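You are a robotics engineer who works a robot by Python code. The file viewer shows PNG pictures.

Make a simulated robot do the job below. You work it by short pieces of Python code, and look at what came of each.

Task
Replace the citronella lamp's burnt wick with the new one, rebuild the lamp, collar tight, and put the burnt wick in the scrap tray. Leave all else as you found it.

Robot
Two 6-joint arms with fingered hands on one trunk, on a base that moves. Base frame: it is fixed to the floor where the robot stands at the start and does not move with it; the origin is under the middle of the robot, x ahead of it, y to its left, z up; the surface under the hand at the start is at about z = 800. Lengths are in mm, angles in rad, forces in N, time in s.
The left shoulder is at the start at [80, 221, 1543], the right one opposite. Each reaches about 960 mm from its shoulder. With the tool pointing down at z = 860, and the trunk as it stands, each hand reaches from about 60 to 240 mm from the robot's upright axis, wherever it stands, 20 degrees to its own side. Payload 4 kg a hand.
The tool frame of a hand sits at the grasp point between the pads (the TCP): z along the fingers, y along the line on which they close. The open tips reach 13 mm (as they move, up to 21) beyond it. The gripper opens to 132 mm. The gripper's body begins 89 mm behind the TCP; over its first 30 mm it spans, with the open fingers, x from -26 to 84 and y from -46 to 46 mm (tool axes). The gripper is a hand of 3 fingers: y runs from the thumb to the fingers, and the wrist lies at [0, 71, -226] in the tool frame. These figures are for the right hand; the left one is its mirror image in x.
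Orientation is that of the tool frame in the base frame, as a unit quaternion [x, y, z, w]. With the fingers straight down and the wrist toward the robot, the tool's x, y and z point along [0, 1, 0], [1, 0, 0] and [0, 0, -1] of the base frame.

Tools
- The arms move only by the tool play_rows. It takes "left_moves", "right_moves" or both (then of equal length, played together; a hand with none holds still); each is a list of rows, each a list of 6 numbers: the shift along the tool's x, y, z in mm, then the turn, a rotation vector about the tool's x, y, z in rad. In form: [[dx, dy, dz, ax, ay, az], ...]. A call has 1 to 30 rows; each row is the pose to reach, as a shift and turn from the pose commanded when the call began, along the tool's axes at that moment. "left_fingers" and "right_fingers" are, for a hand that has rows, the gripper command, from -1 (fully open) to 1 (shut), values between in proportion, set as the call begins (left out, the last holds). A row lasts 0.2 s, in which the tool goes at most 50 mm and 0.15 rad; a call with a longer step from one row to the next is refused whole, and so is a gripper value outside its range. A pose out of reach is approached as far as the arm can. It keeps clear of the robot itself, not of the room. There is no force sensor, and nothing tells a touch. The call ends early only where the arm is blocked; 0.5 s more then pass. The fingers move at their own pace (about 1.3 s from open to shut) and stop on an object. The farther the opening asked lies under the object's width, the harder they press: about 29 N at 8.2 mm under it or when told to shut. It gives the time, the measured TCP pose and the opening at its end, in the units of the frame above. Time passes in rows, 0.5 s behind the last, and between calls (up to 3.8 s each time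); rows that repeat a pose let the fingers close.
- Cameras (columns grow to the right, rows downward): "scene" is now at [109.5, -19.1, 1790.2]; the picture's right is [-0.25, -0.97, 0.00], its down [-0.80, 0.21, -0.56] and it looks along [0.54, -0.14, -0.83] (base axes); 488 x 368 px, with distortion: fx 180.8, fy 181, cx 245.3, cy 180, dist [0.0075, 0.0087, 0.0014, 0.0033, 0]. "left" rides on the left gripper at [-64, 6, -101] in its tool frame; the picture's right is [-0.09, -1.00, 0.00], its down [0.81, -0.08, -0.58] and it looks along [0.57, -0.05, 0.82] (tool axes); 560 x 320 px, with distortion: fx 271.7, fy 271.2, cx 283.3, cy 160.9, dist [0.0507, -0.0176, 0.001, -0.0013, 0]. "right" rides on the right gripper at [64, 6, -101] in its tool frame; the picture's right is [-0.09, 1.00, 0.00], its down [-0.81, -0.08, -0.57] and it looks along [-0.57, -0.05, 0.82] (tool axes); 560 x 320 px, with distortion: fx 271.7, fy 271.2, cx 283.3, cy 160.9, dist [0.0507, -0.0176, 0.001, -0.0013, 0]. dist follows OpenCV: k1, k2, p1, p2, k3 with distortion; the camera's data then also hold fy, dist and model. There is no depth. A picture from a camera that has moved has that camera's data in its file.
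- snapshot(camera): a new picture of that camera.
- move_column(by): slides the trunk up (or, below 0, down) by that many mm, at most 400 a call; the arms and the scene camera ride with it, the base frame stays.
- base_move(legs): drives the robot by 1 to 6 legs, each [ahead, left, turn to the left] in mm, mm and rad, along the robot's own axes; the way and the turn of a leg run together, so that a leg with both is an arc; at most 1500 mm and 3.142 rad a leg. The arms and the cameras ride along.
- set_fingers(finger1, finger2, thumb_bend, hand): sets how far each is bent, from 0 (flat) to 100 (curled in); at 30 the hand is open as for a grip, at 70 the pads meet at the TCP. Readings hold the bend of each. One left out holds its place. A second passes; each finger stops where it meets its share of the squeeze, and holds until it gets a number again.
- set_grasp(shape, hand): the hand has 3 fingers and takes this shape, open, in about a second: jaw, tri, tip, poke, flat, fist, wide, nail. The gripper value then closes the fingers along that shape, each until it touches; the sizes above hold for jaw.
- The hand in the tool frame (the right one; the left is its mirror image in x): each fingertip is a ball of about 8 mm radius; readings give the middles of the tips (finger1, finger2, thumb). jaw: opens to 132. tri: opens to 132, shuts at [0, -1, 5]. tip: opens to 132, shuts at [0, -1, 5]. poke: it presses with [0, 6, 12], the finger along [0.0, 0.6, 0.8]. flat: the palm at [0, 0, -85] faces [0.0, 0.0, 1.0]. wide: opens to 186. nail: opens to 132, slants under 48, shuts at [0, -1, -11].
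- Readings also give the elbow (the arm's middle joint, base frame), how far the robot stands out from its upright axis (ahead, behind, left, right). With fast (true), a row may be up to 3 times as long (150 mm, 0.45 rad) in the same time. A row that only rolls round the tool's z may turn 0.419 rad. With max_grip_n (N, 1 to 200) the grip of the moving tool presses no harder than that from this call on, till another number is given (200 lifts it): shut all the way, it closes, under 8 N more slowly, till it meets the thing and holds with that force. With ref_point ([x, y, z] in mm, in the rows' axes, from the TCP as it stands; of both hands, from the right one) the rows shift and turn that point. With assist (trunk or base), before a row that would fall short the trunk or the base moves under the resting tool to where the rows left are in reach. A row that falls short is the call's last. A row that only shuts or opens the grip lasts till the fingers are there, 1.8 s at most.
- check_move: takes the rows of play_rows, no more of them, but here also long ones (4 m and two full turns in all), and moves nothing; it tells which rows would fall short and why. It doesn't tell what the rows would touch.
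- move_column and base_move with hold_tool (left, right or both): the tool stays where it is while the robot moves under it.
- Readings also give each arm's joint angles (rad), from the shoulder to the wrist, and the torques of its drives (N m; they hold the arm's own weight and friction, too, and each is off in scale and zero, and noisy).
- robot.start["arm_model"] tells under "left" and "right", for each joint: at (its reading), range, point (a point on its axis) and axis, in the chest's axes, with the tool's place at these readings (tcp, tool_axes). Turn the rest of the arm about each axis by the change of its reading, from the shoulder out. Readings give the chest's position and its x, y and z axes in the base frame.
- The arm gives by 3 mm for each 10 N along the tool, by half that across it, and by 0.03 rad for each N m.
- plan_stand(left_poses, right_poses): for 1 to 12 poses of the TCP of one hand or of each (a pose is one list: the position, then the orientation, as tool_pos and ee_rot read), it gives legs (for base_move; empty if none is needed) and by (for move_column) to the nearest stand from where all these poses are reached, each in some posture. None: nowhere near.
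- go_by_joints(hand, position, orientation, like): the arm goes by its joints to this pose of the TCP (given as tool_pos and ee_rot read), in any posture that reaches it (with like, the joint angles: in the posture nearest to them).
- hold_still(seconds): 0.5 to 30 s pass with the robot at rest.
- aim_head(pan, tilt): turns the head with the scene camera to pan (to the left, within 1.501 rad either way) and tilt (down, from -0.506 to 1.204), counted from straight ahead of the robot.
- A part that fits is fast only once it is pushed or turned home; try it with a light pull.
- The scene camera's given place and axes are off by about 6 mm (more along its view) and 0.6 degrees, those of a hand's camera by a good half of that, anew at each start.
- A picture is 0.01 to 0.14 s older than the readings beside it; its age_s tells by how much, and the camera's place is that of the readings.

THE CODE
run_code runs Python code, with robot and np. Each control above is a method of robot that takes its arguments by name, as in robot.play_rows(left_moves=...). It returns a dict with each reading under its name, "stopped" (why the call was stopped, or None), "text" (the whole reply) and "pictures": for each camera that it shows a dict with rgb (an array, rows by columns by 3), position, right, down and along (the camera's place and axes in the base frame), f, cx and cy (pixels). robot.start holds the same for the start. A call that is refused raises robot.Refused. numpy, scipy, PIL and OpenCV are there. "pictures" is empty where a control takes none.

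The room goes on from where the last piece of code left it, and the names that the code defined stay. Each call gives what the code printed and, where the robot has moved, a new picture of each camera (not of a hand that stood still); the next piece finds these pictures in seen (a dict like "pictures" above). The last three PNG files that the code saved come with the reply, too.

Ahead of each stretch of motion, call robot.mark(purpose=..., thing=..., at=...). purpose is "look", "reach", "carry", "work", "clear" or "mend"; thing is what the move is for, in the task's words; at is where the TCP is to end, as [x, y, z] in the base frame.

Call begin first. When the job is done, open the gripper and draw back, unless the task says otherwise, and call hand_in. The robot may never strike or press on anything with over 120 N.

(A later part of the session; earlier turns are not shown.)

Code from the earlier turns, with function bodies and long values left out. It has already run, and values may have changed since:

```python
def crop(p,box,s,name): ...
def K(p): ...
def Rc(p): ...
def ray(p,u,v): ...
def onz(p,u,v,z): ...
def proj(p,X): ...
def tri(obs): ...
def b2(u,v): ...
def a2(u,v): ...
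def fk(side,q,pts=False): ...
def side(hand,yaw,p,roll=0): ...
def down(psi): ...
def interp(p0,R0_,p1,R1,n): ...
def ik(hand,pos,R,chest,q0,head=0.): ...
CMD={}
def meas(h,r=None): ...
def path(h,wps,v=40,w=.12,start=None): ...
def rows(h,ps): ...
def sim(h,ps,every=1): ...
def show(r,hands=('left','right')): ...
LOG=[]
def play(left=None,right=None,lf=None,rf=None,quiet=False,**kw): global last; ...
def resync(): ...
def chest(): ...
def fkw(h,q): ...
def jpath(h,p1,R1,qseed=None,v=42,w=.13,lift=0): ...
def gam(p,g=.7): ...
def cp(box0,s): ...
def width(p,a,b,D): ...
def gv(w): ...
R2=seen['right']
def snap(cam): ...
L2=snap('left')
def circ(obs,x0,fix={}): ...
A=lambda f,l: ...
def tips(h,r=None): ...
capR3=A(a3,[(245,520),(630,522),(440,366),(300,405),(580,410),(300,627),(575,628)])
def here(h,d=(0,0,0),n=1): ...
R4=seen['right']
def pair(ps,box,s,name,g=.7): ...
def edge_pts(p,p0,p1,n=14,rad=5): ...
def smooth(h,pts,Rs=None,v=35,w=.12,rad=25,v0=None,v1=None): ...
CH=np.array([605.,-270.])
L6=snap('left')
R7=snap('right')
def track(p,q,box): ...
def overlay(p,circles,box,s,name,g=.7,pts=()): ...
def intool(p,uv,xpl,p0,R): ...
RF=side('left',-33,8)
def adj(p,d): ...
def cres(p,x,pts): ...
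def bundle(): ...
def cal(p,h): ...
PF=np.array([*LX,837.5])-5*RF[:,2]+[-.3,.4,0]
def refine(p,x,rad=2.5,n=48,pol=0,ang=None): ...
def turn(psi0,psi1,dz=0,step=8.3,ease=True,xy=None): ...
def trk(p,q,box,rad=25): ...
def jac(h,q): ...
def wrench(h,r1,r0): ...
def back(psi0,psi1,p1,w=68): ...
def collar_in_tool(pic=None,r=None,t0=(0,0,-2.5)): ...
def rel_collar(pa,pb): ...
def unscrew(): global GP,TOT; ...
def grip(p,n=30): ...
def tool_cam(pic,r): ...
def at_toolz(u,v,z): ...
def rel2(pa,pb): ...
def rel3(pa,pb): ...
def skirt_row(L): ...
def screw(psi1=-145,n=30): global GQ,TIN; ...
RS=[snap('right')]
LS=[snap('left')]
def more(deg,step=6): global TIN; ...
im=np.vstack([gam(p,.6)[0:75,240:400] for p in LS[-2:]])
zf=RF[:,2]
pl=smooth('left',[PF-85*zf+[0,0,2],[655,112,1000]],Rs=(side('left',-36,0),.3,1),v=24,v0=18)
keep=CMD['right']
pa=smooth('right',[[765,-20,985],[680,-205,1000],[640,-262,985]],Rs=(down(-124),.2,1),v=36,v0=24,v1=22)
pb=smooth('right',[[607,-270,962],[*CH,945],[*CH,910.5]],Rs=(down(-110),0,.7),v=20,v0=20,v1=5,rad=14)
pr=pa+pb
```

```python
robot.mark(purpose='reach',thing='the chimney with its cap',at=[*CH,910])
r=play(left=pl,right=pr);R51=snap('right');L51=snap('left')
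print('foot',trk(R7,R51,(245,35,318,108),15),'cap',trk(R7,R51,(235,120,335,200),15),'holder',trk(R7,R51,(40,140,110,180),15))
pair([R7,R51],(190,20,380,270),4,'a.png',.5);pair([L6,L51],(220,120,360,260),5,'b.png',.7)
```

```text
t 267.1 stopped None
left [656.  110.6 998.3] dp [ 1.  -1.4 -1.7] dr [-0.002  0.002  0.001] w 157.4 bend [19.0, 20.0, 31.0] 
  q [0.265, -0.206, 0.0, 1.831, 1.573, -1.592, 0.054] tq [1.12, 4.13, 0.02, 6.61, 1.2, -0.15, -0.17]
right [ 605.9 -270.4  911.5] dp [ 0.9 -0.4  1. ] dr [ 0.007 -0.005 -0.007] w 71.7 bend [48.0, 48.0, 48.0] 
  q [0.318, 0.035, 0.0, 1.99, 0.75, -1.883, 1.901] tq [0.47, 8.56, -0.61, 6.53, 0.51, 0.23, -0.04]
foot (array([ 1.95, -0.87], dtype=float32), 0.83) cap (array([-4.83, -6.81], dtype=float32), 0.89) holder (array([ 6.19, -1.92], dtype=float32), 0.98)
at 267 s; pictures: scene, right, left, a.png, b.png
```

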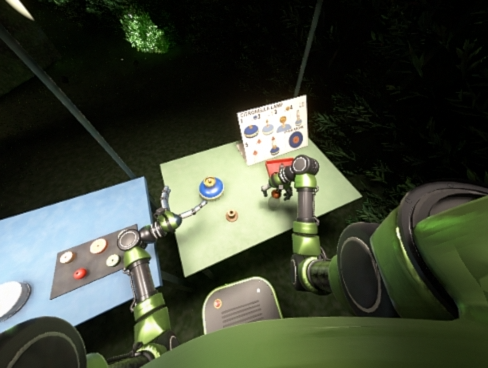

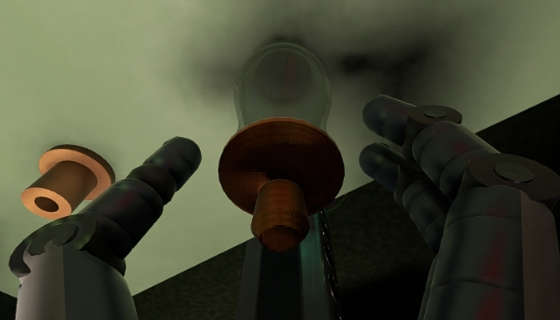

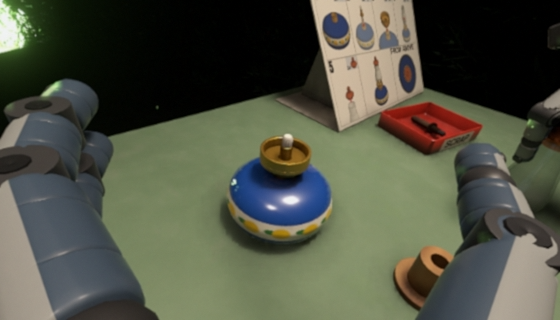

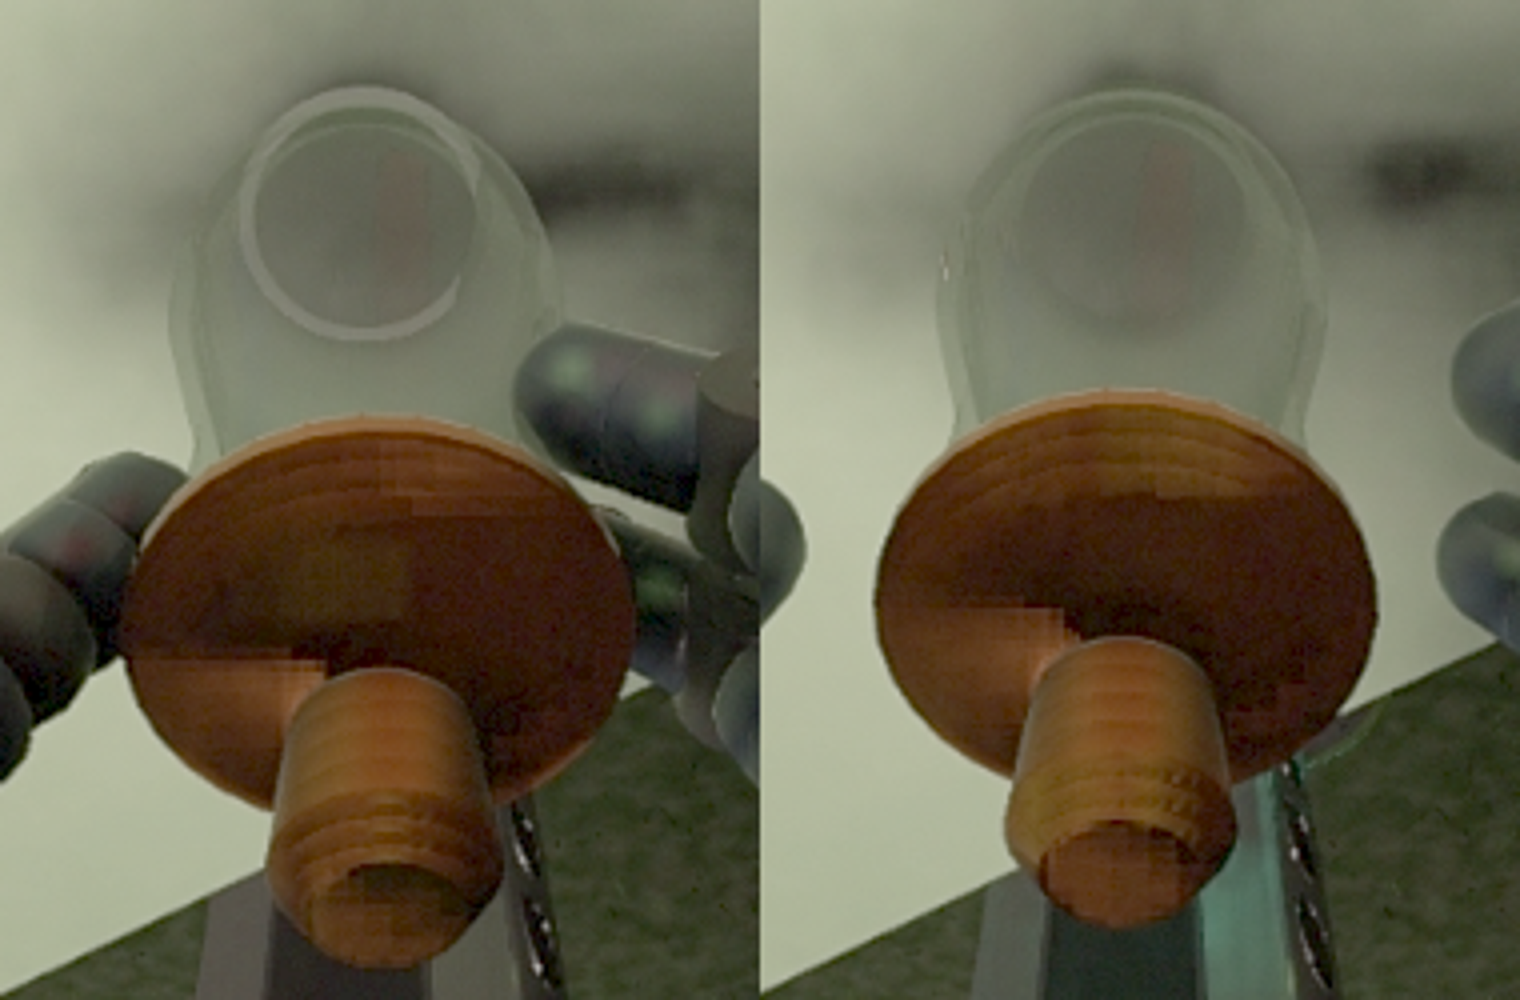

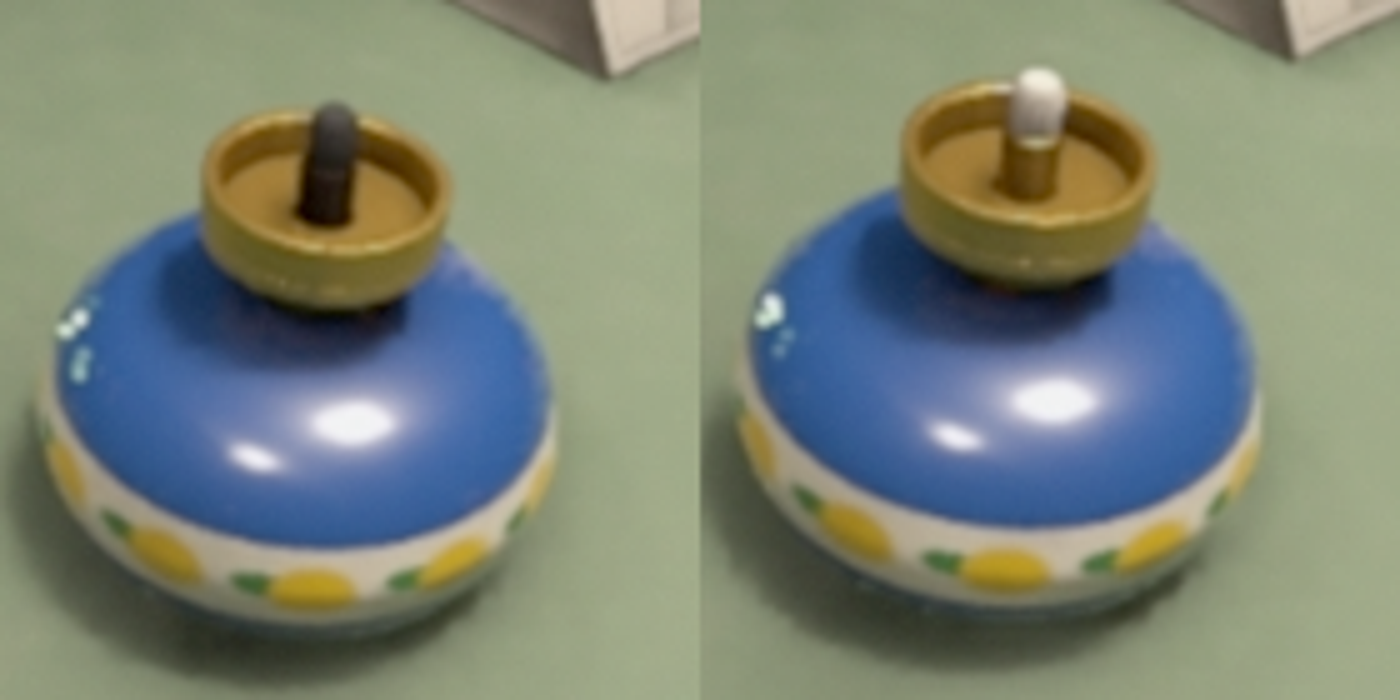

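```python
w8=cp((190,20),4);TC=tool_cam(R51,LOG[-1])
cap51=A(w8,[(874-760,600),(1378-760,605),(1125-760,388),(945-760,455),(1310-760,455),(950-760,745),(1300-760,750)])
print('now',circ([(TC,cap51)],[0,0,-18,24],{'r':24}),'first time',circ([(TC,capR3)],[0,0,-18,24],{'r':24}))
x=circ([(TC,cap51)],[0,0,-18,24],{'r':24})[0];x3=circ([(TC,capR3)],[0,0,-18,24],{'r':24})[0]
t=np.array([x[0]-(x3[0]-1.1),x[1]-.3,x[2]-x3[2]]);d=down(-110)@np.clip(t,-3,3);print(d)
r=play(right=here('right',d,1),quiet=True)
r=play(right=here('right',n=4),rf=1,max_grip_n=12);print(r['right_fingertips']);R52=snap('right');chim2=CMD['right'][0].copy()
pair([R4,R52],(190,20,380,270),4,'a.png',.5)
```

```text
now (array([ -1.48,   1.2 , -19.17,  24.  ]), 0.78) first time (array([ -1.37,  -0.93, -21.18,  24.  ]), 0.72)
[ 0.622 -1.184 -2.01 ]
t 269.9 stopped None
right [ 605.3 -268.5  908. ] dp [-0.3  2.7 -0.5] dr [ 0.007 -0.005 -0.007] w 35.2 bend [60.0, 59.0, 60.0] 
  q [0.318, 0.035, 0.0, 1.983, 0.749, -1.878, 1.897] tq [0.27, 9.51, 0.27, 7.4, 0.78, 0.18, -0.16]
[[12.0, 25.2, 4.9], [-12.3, 25.9, 5.2], [-0.5, -24.8, 3.6]]
at 270 s; pictures: scene, right, a.png
```

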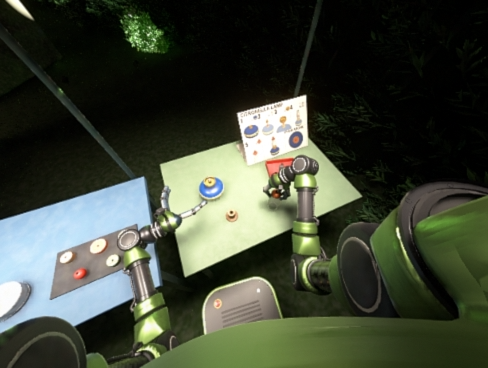

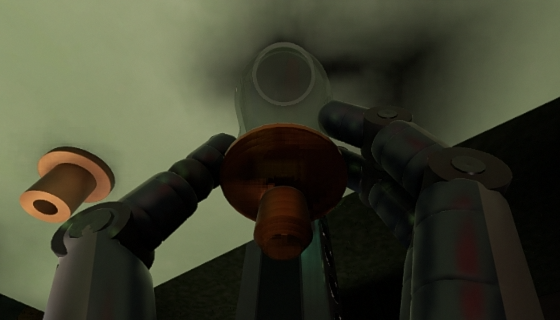

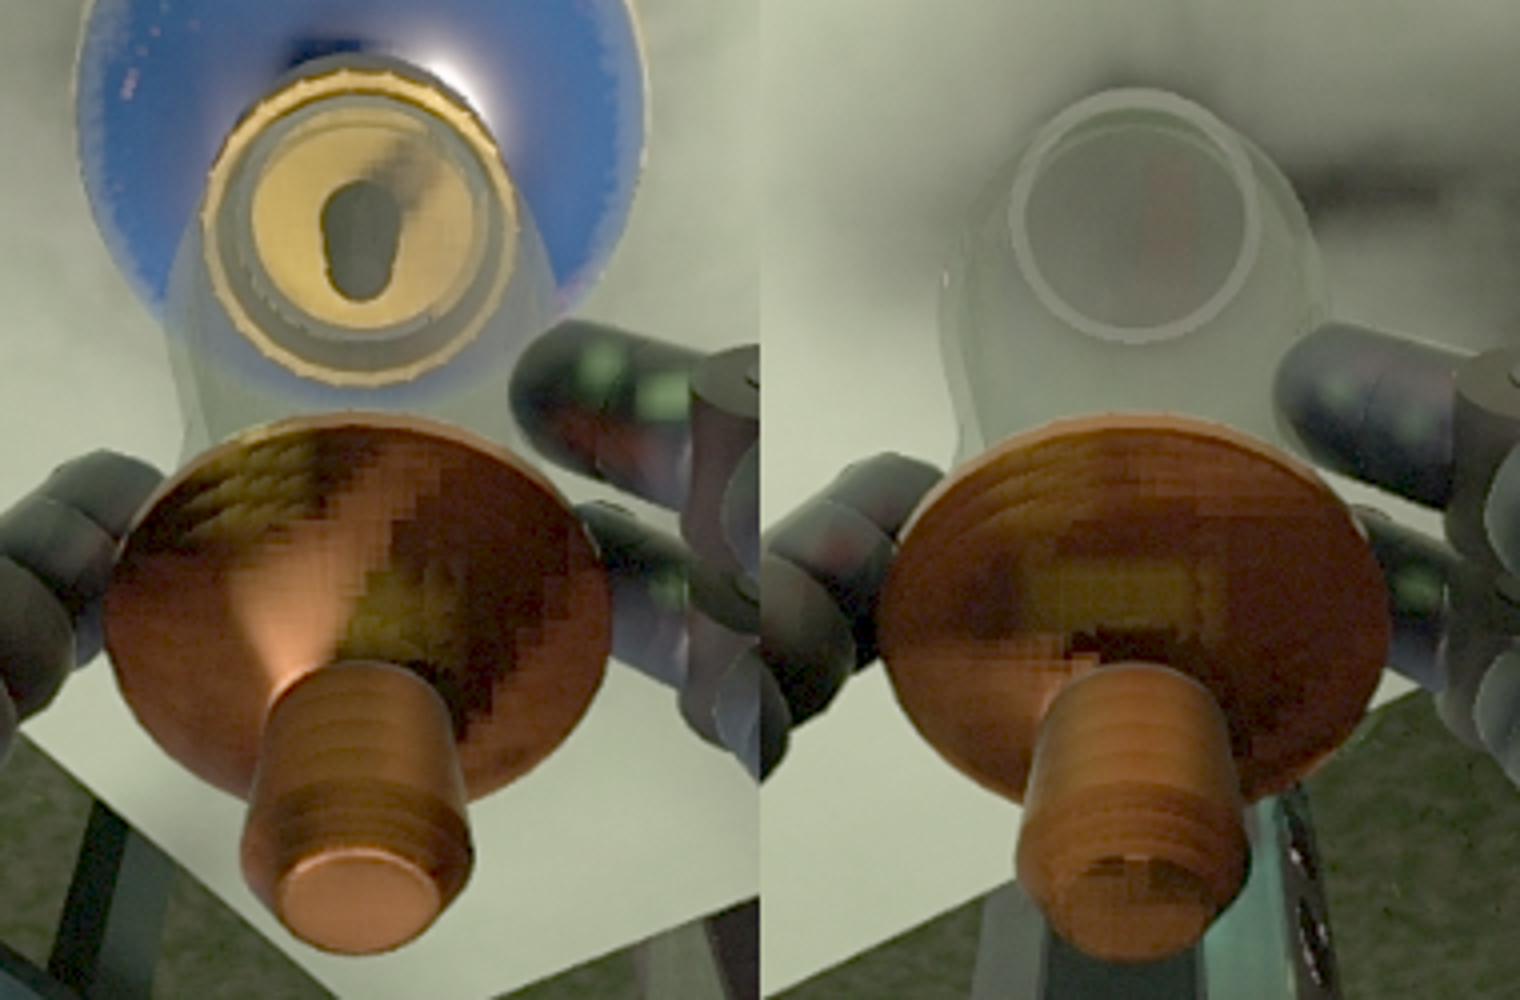

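```python
robot.mark(purpose='carry',thing='the chimney with its cap',at=[773.5,13.5,997])
pr=smooth('right',[chim2+[0,0,45],[715,-80,1045],[773.5,13.3,1055],[773.5,13.3,1010]],v=30,v0=7,v1=4,rad=20);sim('right',pr)
t=robot.check_move(right_moves=rows('right',pr))['text'];print(t)
if t.startswith('every'):
    r=play(right=pr);R53=snap('right');L52=snap('left');i53=len(LOG)-1
    crop(gam(R53,.55),(225,15,345,130),9,'a.png');crop(gam(L52,.65),(245,100,325,195),10,'b.png')
```

```text
right 19 rows err 0.0 maxstep 0.09 end [-0.3   0.59  0.    1.49  0.54 -1.61  2.38] 
   min [-0.3   0.06  0.    1.49  0.54 -1.97  1.92] max [ 0.31  0.63  0.    2.05  0.77 -1.61  2.43]
every row is in reach
right fingertips at the last pose, as now bent (base frame): [[777.0, -15.0, 1006.0], [754.0, -7.0, 1006.0], [783.0, 36.0, 1008.0]]
t 274.3 stopped None
right [ 776.2   13.1 1012.5] dp [ 2.7 -0.2  2.5] dr [ 0.003 -0.005 -0.007] w 35.1 bend [60.0, 59.0, 60.0] 
  q [-0.305, 0.576, 0.0, 1.52, 0.534, -1.606, 2.386] tq [1.0, 19.19, -0.77, 7.81, 0.6, 0.45, -0.06]
at 274 s; pictures: scene, right, a.png, b.png
```

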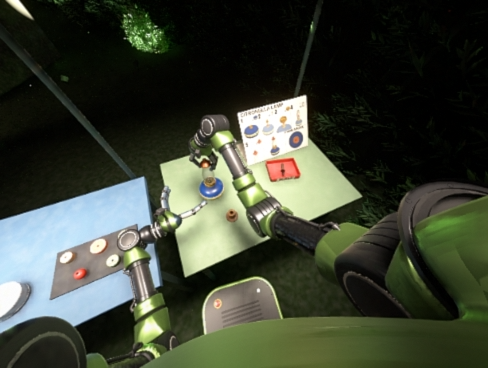

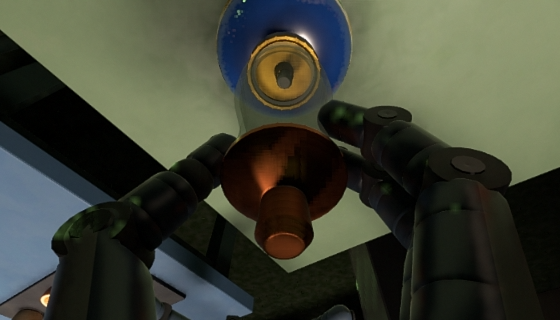

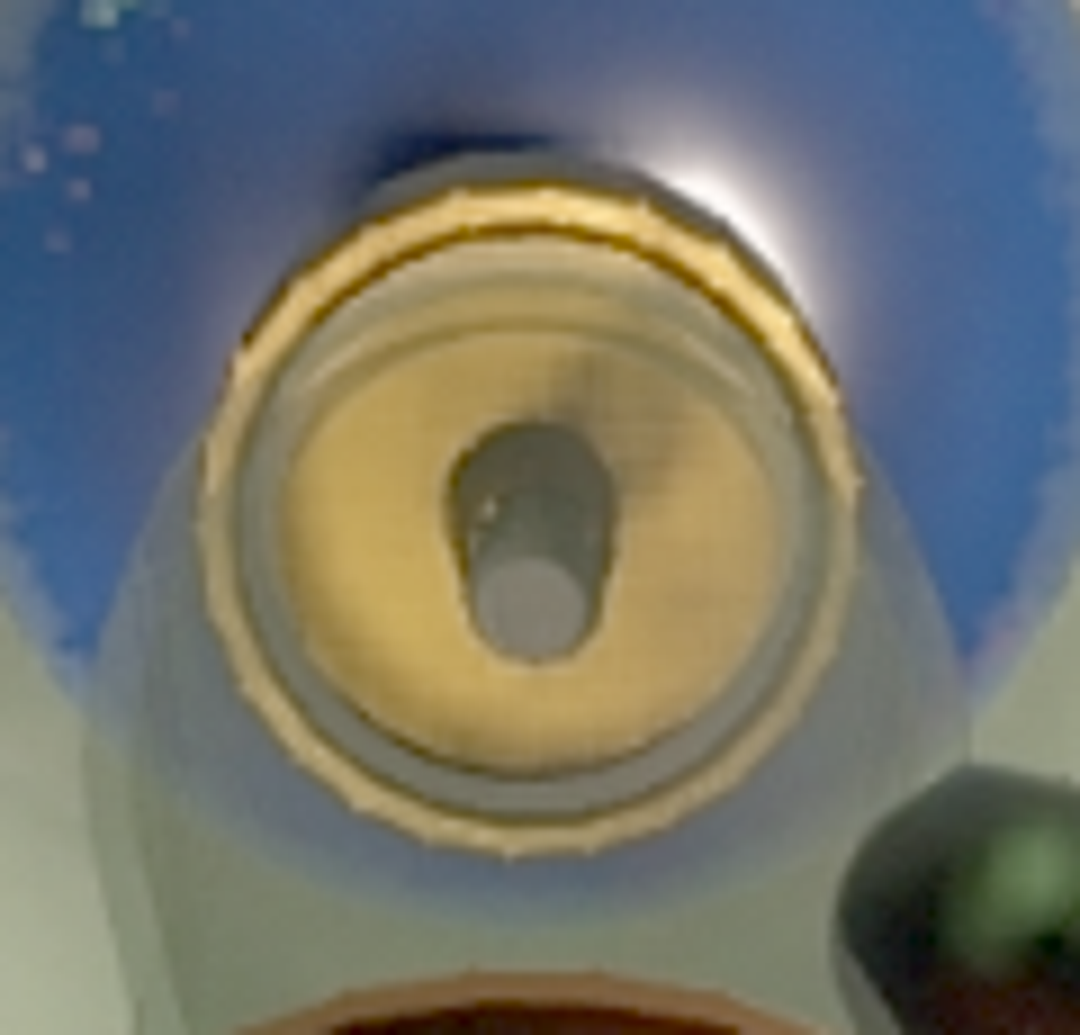

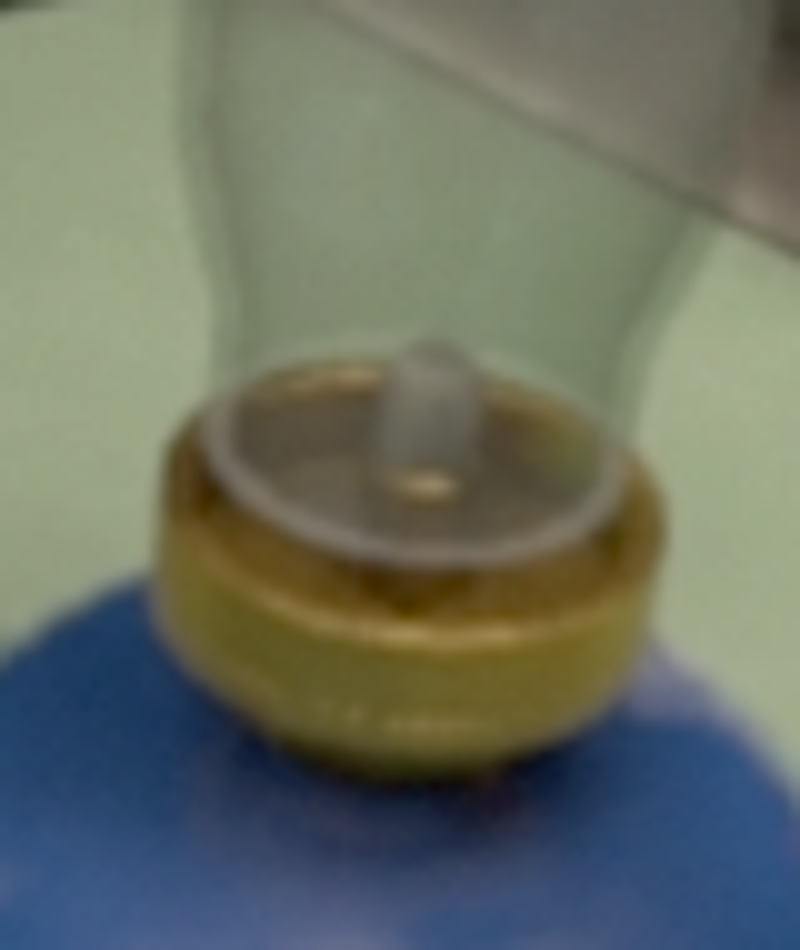

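```python
w9=cp((225,15),9);wa=cp((245,100),10);Rr=cal(R53,'r');Ll=cal(L52,'l')
ftR=A(w9,[(243,530),(822,530),(532,240),(532,815),(330,322),(738,325),(330,735),(735,735)]);rmR=A(w9,[(200,520),(857,520),(528,184),(528,856),(295,278),(762,278),(298,757),(760,757)])
ftL=A(wa,[(203,435),(632,470),(420,572),(280,532),(560,545),(250,375),(590,415)]);rmL=A(wa,[(163,480),(668,520),(430,648),(260,603),(580,622),(230,395),(620,445)])
F=circ([(Rr,ftR),(Ll,ftL)],[774,13,908,23.5]);M=circ([(Rr,rmR),(Ll,rmL)],[774,13,900,28.5]);print(F,M,F[0]-M[0])
dz=(F[0]-M[0])[2];Mr=circ([(Rr,rmR)],[774,13,900,28.5],{'z':900});Fr=circ([(Rr,ftR)],[774,13,908,23.5],{'z':900+dz});print(Fr,Mr,Fr[0]-Mr[0])
```

```text
(array([774.27,  12.6 , 903.93,  24.29]), 0.78) (array([773.08,  13.39, 898.7 ,  28.74]), 0.87) [ 1.19 -0.79  5.23 -4.45]
(array([774.86,  12.81, 905.23,  24.28]), 0.19) (array([773.81,  13.72, 900.  ,  28.61]), 0.23) [ 1.05 -0.91  5.23 -4.33]
at 274 s; pictures: none, as the robot has not moved
```

```python
P=CMD['right'][0]+[-1.2,.9,0]
r=play(right=[(P+[0,0,-1.5],down(-110)),(P+[0,0,-3.5],down(-110))]);R54=snap('right');L53=snap('left')
print('collar moved in picture',trk(R53,R54,(250,30,318,42),8),trk(R53,R54,(272,58,296,92),8))
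pair([R53,R54],(240,25,328,120),8,'a.png',.55);pair([L52,L53],(250,120,320,185),10,'b.png',.65)
```

```text
t 275.4 stopped None
right [ 773.7   14.1 1009.3] dp [ 1.4 -0.1  2.8] dr [ 0.003 -0.005 -0.007] w 35.1 bend [60.0, 59.0, 60.0] 
  q [-0.307, 0.571, 0.0, 1.517, 0.532, -1.597, 2.384] tq [0.21, 18.48, -0.02, 8.0, 0.6, 0.45, 0.01]
collar moved in picture (array([ 1.1 , -0.34], dtype=float32), 0.97) (array([0.74, 0.21], dtype=float32), 0.97)
at 275 s; pictures: scene, right, a.png, b.png
```

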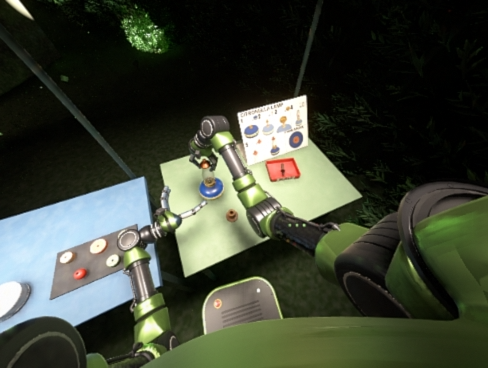

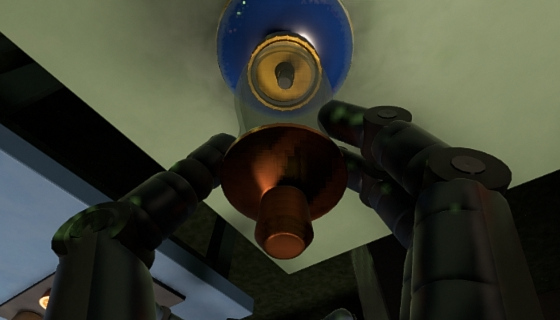

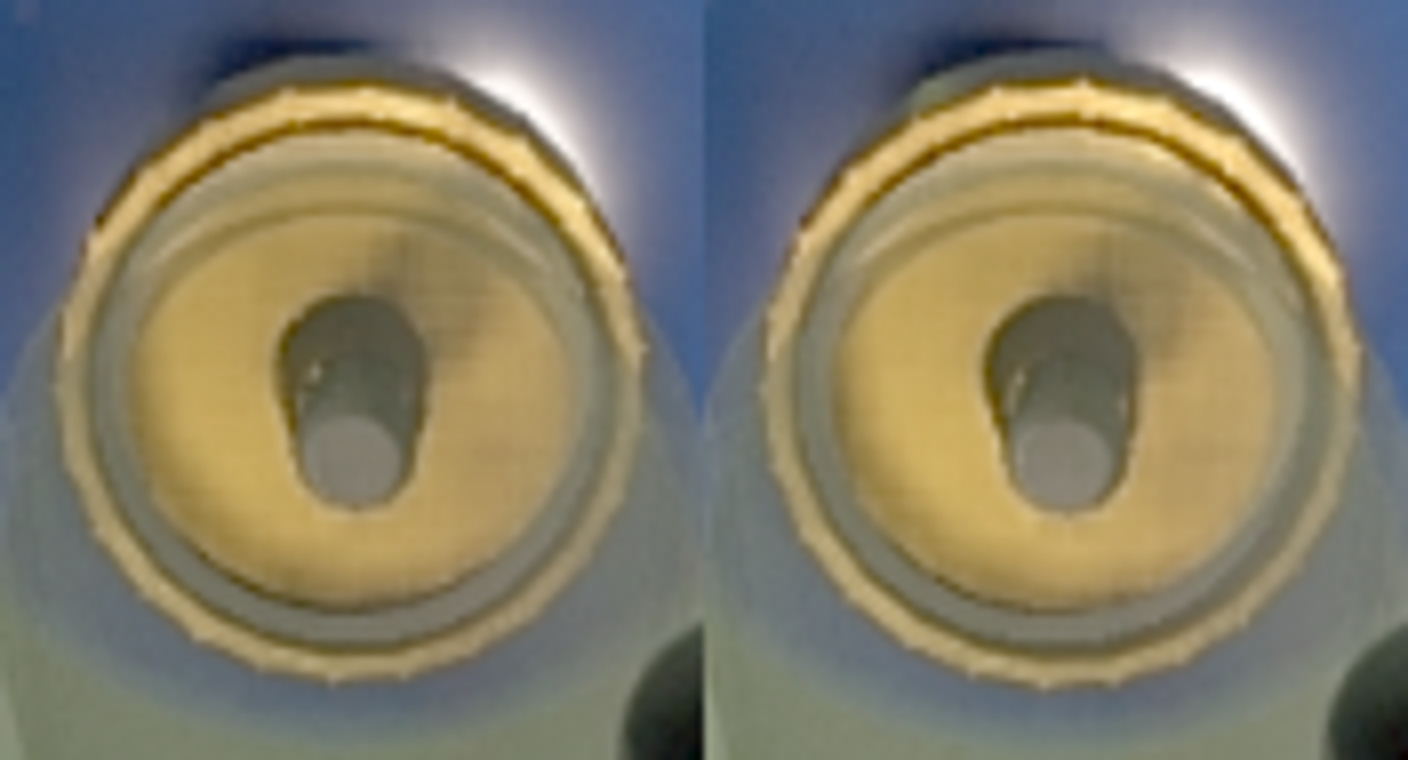

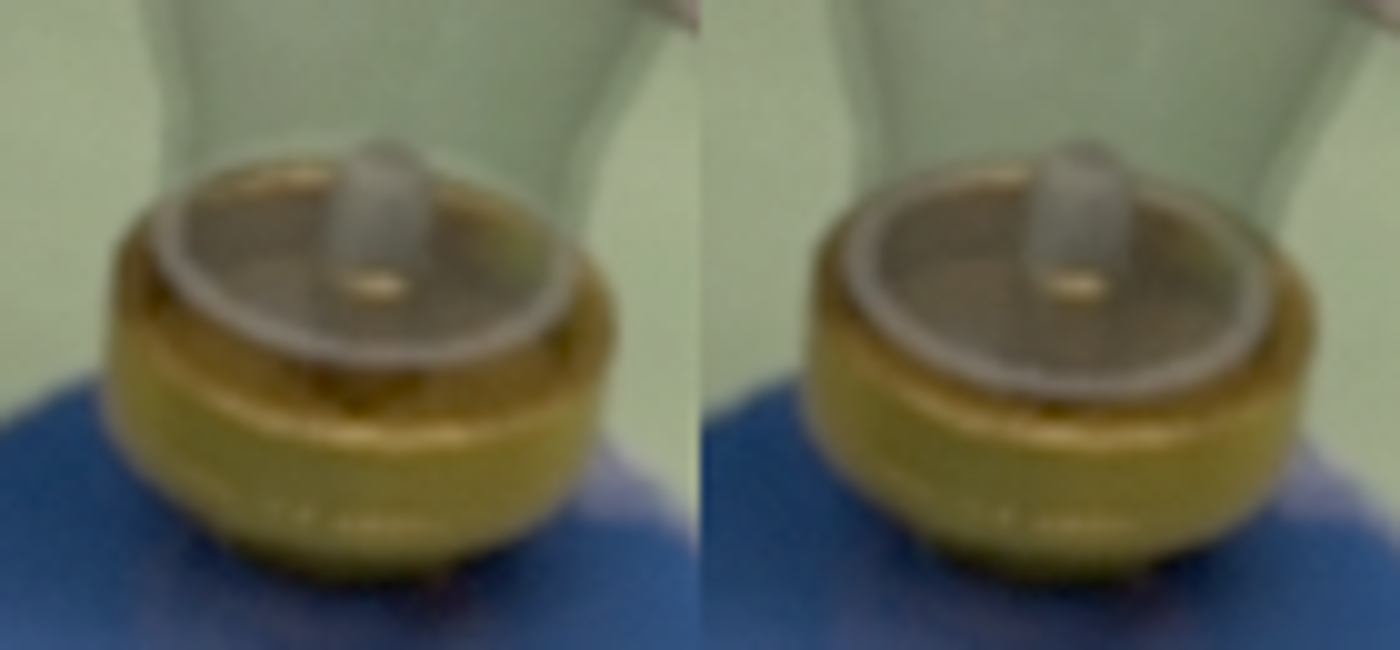

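```python
i54=len(LOG)-1;P=CMD['right'][0]+[-.1,-.25,0]
r=play(right=[(np.r_[P[:2],z],down(-110)) for z in (1005,1003,1001,998.5,996,994,992.8)]);R55=snap('right');L54=snap('left')
print('push',wrench('right',LOG[-1],LOG[i54]),'cap in picture',trk(R54,R55,(235,120,335,200),10))
pair([R4,R55],(240,25,328,120),8,'a.png',.55);pair([L2,L54],(235,0,335,200),6,'b.png',.65)
```

```text
t 277.3 stopped None
right [772.6  14.1 994.8] dp [0.4 0.1 2. ] dr [ 0.003 -0.005 -0.007] w 35.1 bend [60.0, 59.0, 60.0] 
  q [-0.307, 0.555, 0.0, 1.501, 0.532, -1.571, 2.368] tq [0.11, 17.98, -0.58, 8.08, 0.42, 0.26, 0.06]
push [-1.38 -0.28  0.03 -0.17 -0.18 -0.12] cap in picture (array([-0.29,  0.09], dtype=float32), 0.98)
at 277 s; pictures: scene, right, a.png, b.png
```

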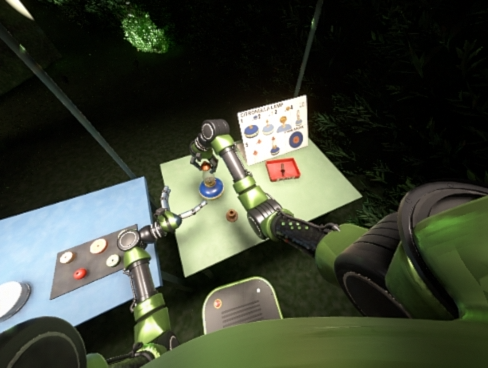

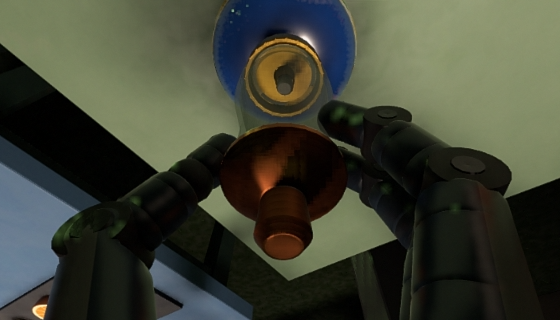

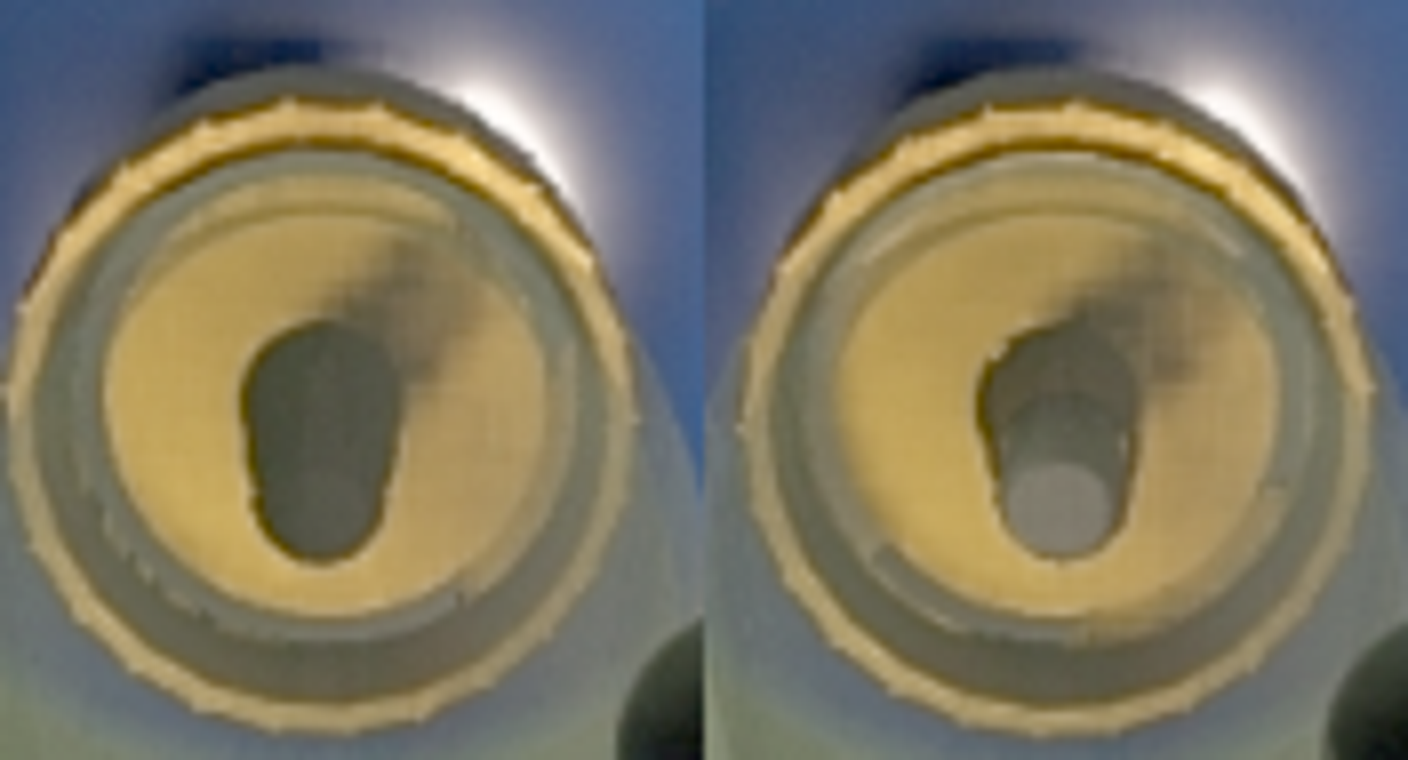

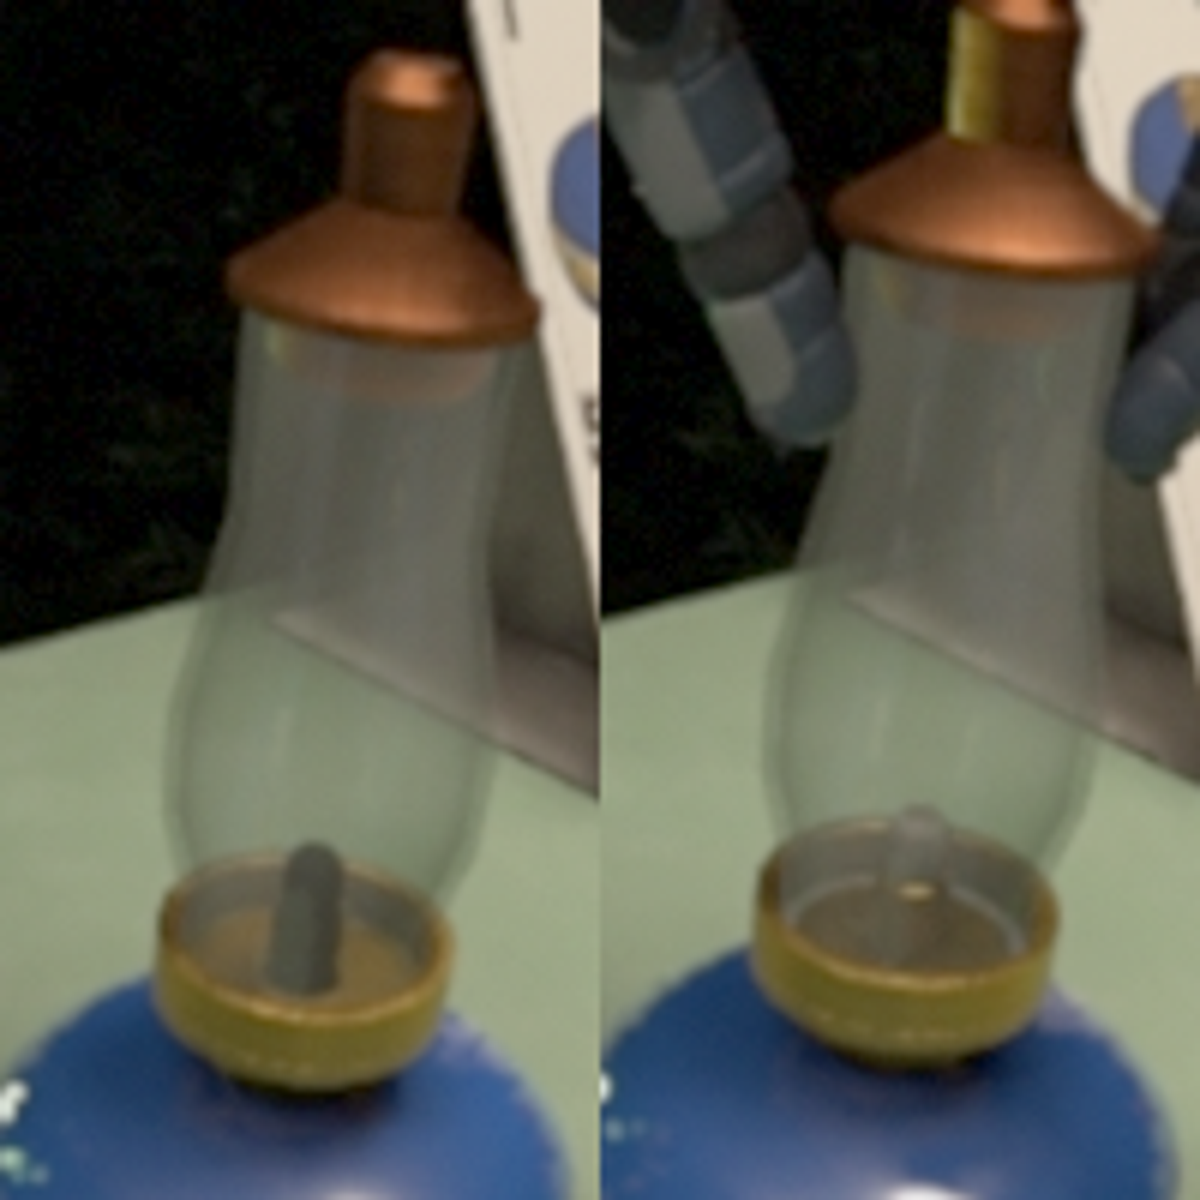

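```python
robot.mark(purpose='work',thing='the chimney with its cap',at=[*P[:2],992])
r=play(right=[(np.r_[P[:2],z],down(-110)) for z in (991.5,990.2)]);R56=snap('right');L55=snap('left')
print('push',wrench('right',LOG[-1],LOG[i54]),'collar in picture',trk(R55,R56,(250,30,318,48),8),'cap in left',trk(L54,L55,(280,10,320,48),8))
pair([R55,R56],(240,25,328,120),8,'a.png',.55)
```

```text
t 277.9 stopped None
right [772.8  14.  994.3] dp [0.6 0.  4.1] dr [ 0.003 -0.005 -0.007] w 35.2 bend [60.0, 59.0, 60.0] 
  q [-0.307, 0.557, 0.0, 1.497, 0.532, -1.567, 2.367] tq [1.26, 16.67, 0.09, 5.99, 0.19, 0.38, -0.08]
push [ 3.01 -0.78 -4.54  0.08  0.44  0.13] collar in picture (array([-0.07,  0.45], dtype=float32), 0.95) cap in left (array([-0.26,  0.18], dtype=float32), 0.98)
at 278 s; pictures: scene, a.png
```

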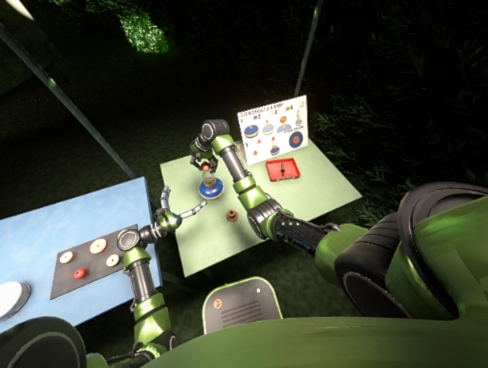

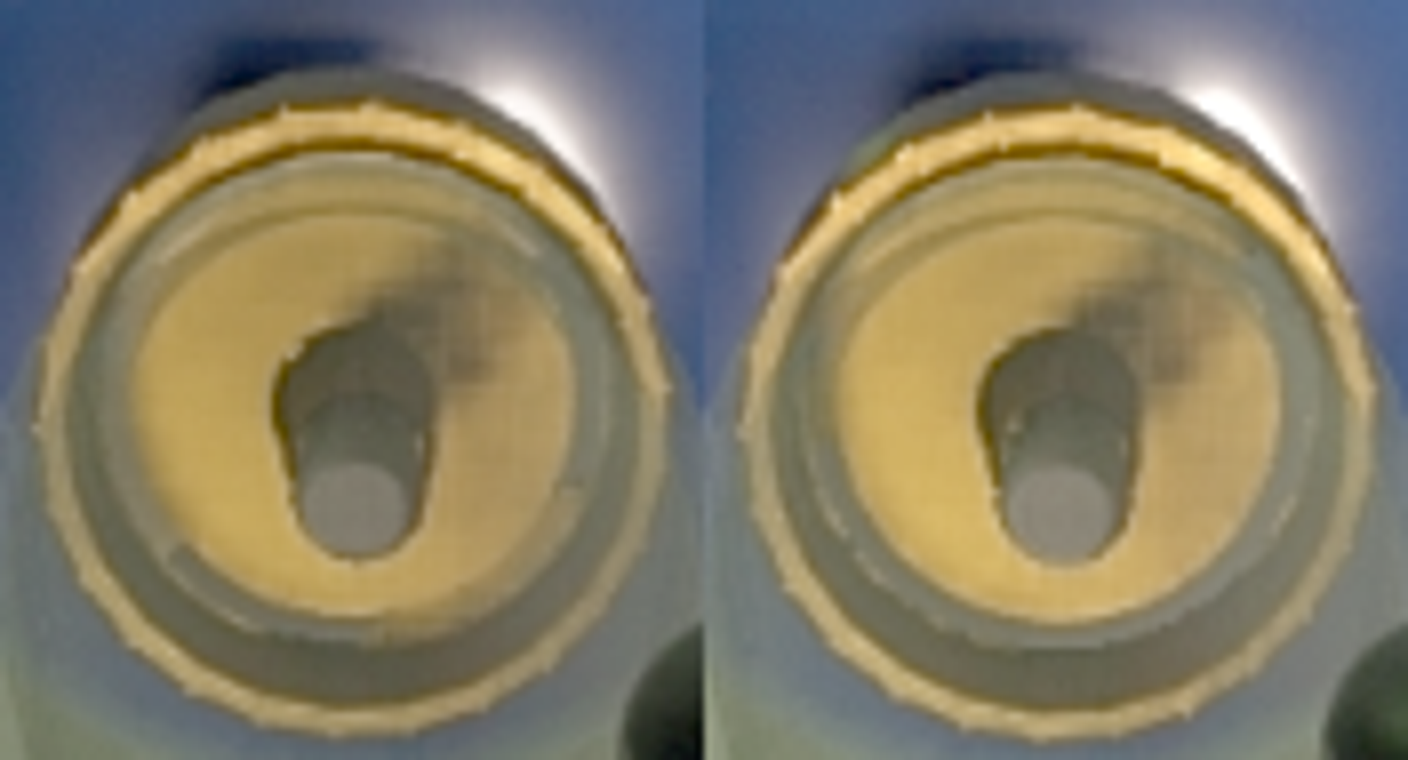

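```python
robot.mark(purpose='clear',thing='the chimney with its cap',at=[765,10,1105])
p0=CMD['right'][0]
pr=here('right',(0,0,1),1)+here('right',(0,0,2),2)+here('right',(0,0,7))+here('right',(0,0,22))+here('right',(0,0,46))+here('right',(0,0,74))+here('right',(-2,-1,98))+here('right',(-5,-3,114))
print(robot.check_move(right_moves=rows('right',pr))['text'])
r=play(right=pr,rf=gv(90));R57=snap('right');L56=snap('left')
pair([L2,L56],(225,0,345,250),4,'b.png',.65);pair([R2,R57],(220,0,360,120),5,'a.png',.6)
```

```text
every row is in reach
right fingertips at the last pose, as now bent (base frame): [[770.0, -17.0, 1101.0], [747.0, -10.0, 1100.0], [776.0, 34.0, 1102.0]]
t 281.8 stopped None
right [ 767.7   10.1 1106.3] dp [ 0.5 -0.9  2.1] dr [ 0.003 -0.005 -0.007] w 89.2 bend [43.0, 43.0, 43.0] 
  q [-0.304, 0.686, 0.0, 1.632, 0.55, -1.798, 2.501] tq [0.08, 20.09, -0.38, 5.96, 0.31, 0.36, -0.05]
at 282 s; pictures: scene, right, b.png, a.png
```

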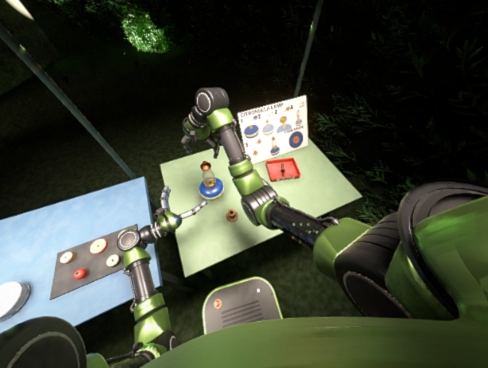

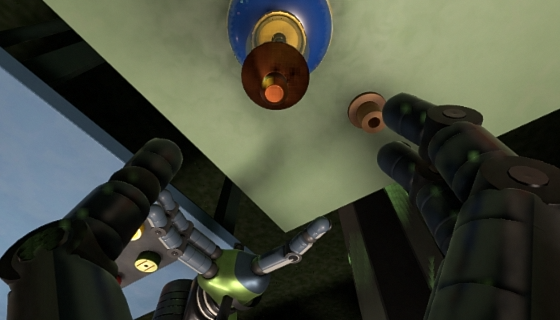

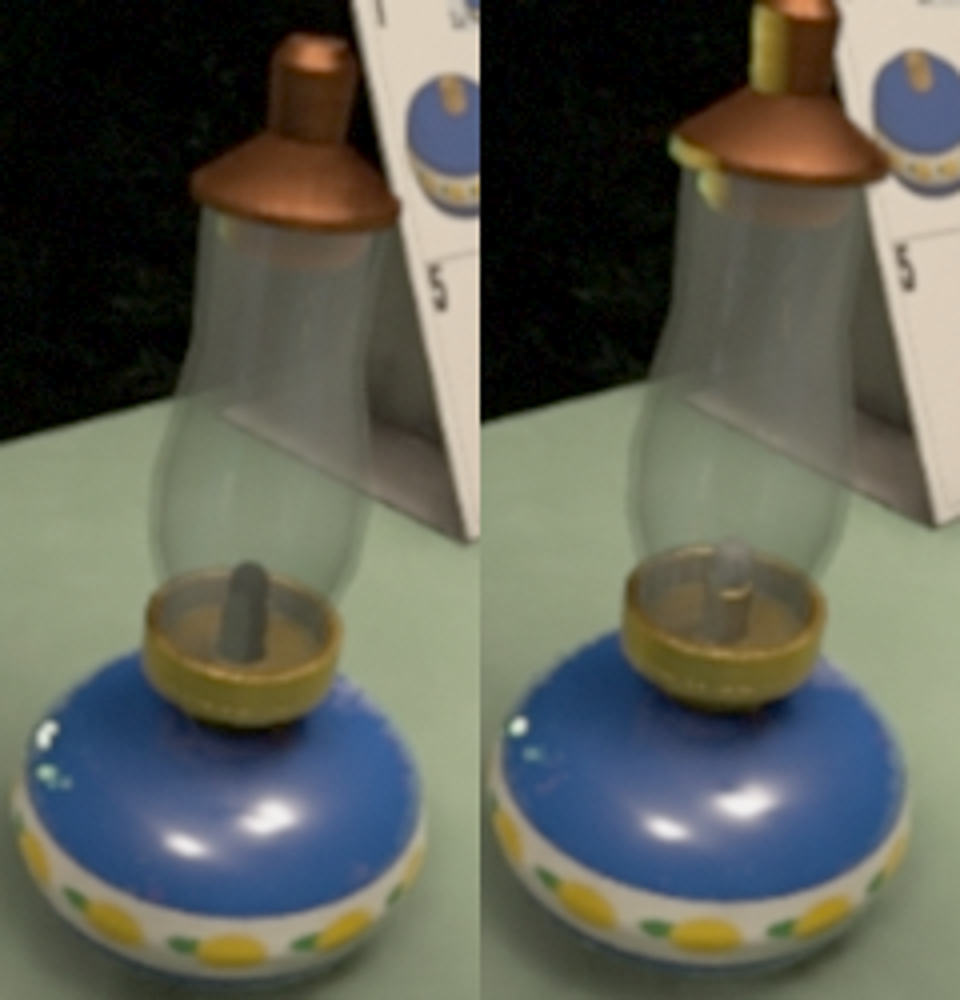

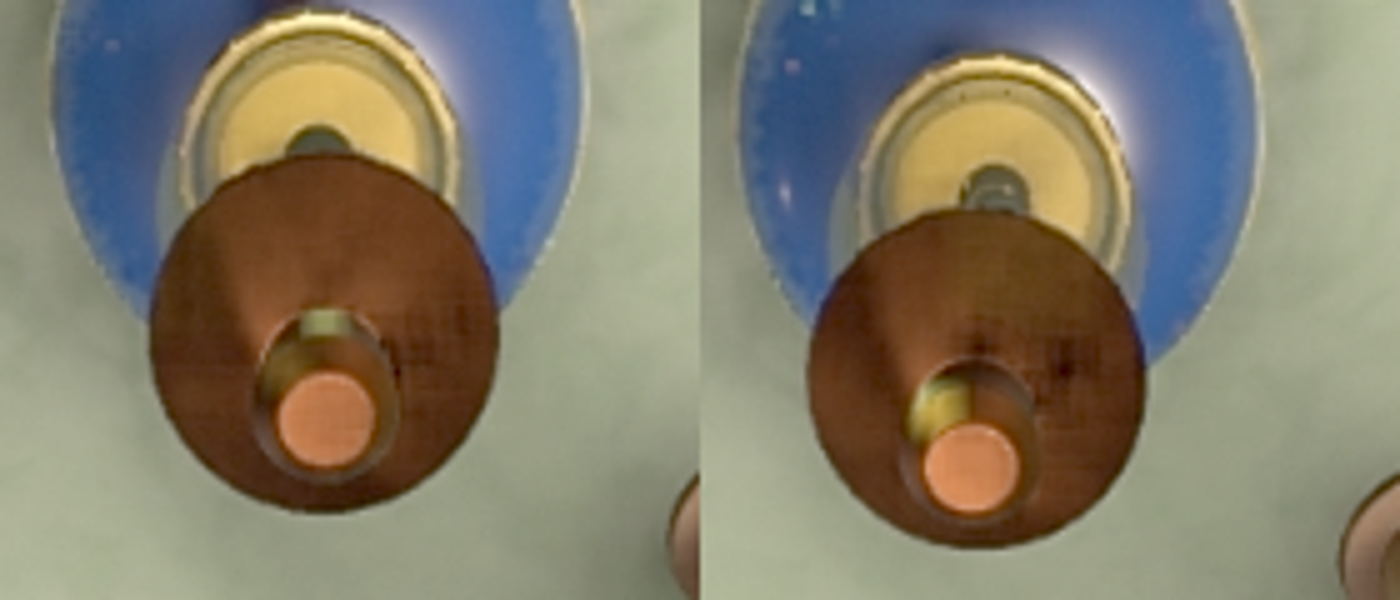

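```python
wb=cp((225,0),4);wc=cp((220,0),5)
def meas_lamp(Lp,Rp,ox,oy,capL,colL,bandL,capR,colR):
    Lp=cal(Lp,'l');Rp=cal(Rp,'r');sh=lambda l,o:[(u-o,v) for u,v in l]
    cap=circ([(Lp,A(wb,sh(capL,ox))),(Rp,A(wc,sh(capR,oy)))],[773,15,1016,24]);col=circ([(Lp,A(wb,sh(colL,ox))),(Rp,A(wc,sh(colR,oy)))],[773,15,900,28.7])
    band=circ([(Lp,A(wb,sh(bandL,ox)))],[773,15,845,62],{'x':col[0][0],'y':col[0][1]})
    print('cap',cap,'collar',col,'band',band,'cap-collar',(cap[0]-col[0])[:3].round(1),'collar-band',round(col[0][2]-band[0][2],1))
meas_lamp(L2,R2,0,0,[(191,186),(401,205),(300,226),(240,217),(360,227)],[(144,620),(343,630),(245,680),(180,662),(310,670),(190,578)],[(35,810),(120,890),(235,917),(340,895),(405,840)],[(150,338),(500,338),(325,153),(325,514),(200,211),(450,207),(200,462),(451,462)],[(178,156),(461,162),(319,9),(219,56),(420,56)])
meas_lamp(L56,R57,480,700,[(669,143),(889,162),(785,182),(720,173),(845,184)],[(622,600),(827,610),(725,659),(660,640),(792,648),(670,555)],[(512,792),(600,873),(715,901),(822,879),(888,823)],[(808,378),(1148,378),(978,209),(978,549),(858,258),(1098,258),(858,498),(1098,498)],[(858,195),(1133,200),(995,53),(897,97),(1093,97)])
crop(gam(L56,.7),(360,90,500,170),8,'a.png');crop(gam(seen['scene'],.9),(150,90,370,285),5,'b.png')
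print('holder now',onz(cal(R57,'r'),369,110,811).round(1))
```

```text
cap (array([ 773.03,   16.98, 1016.25,   23.93]), 0.26) collar (array([774.41,  16.57, 900.3 ,  28.53]), 0.37) band (array([774.41,  16.57, 844.6 ,  60.9 ]), 0.6) cap-collar [ -1.4   0.4 116. ] collar-band 55.7
cap (array([ 772.06,   14.77, 1014.38,   24.14]), 0.84) collar (array([772.55,  13.62, 898.81,  28.72]), 0.84) band (array([772.55,  13.62, 843.55,  60.51]), 0.42) cap-collar [ -0.5   1.2 115.6] collar-band 55.3
holder now [607.1 -57.7 811. ]
at 282 s; pictures: a.png, b.png
```

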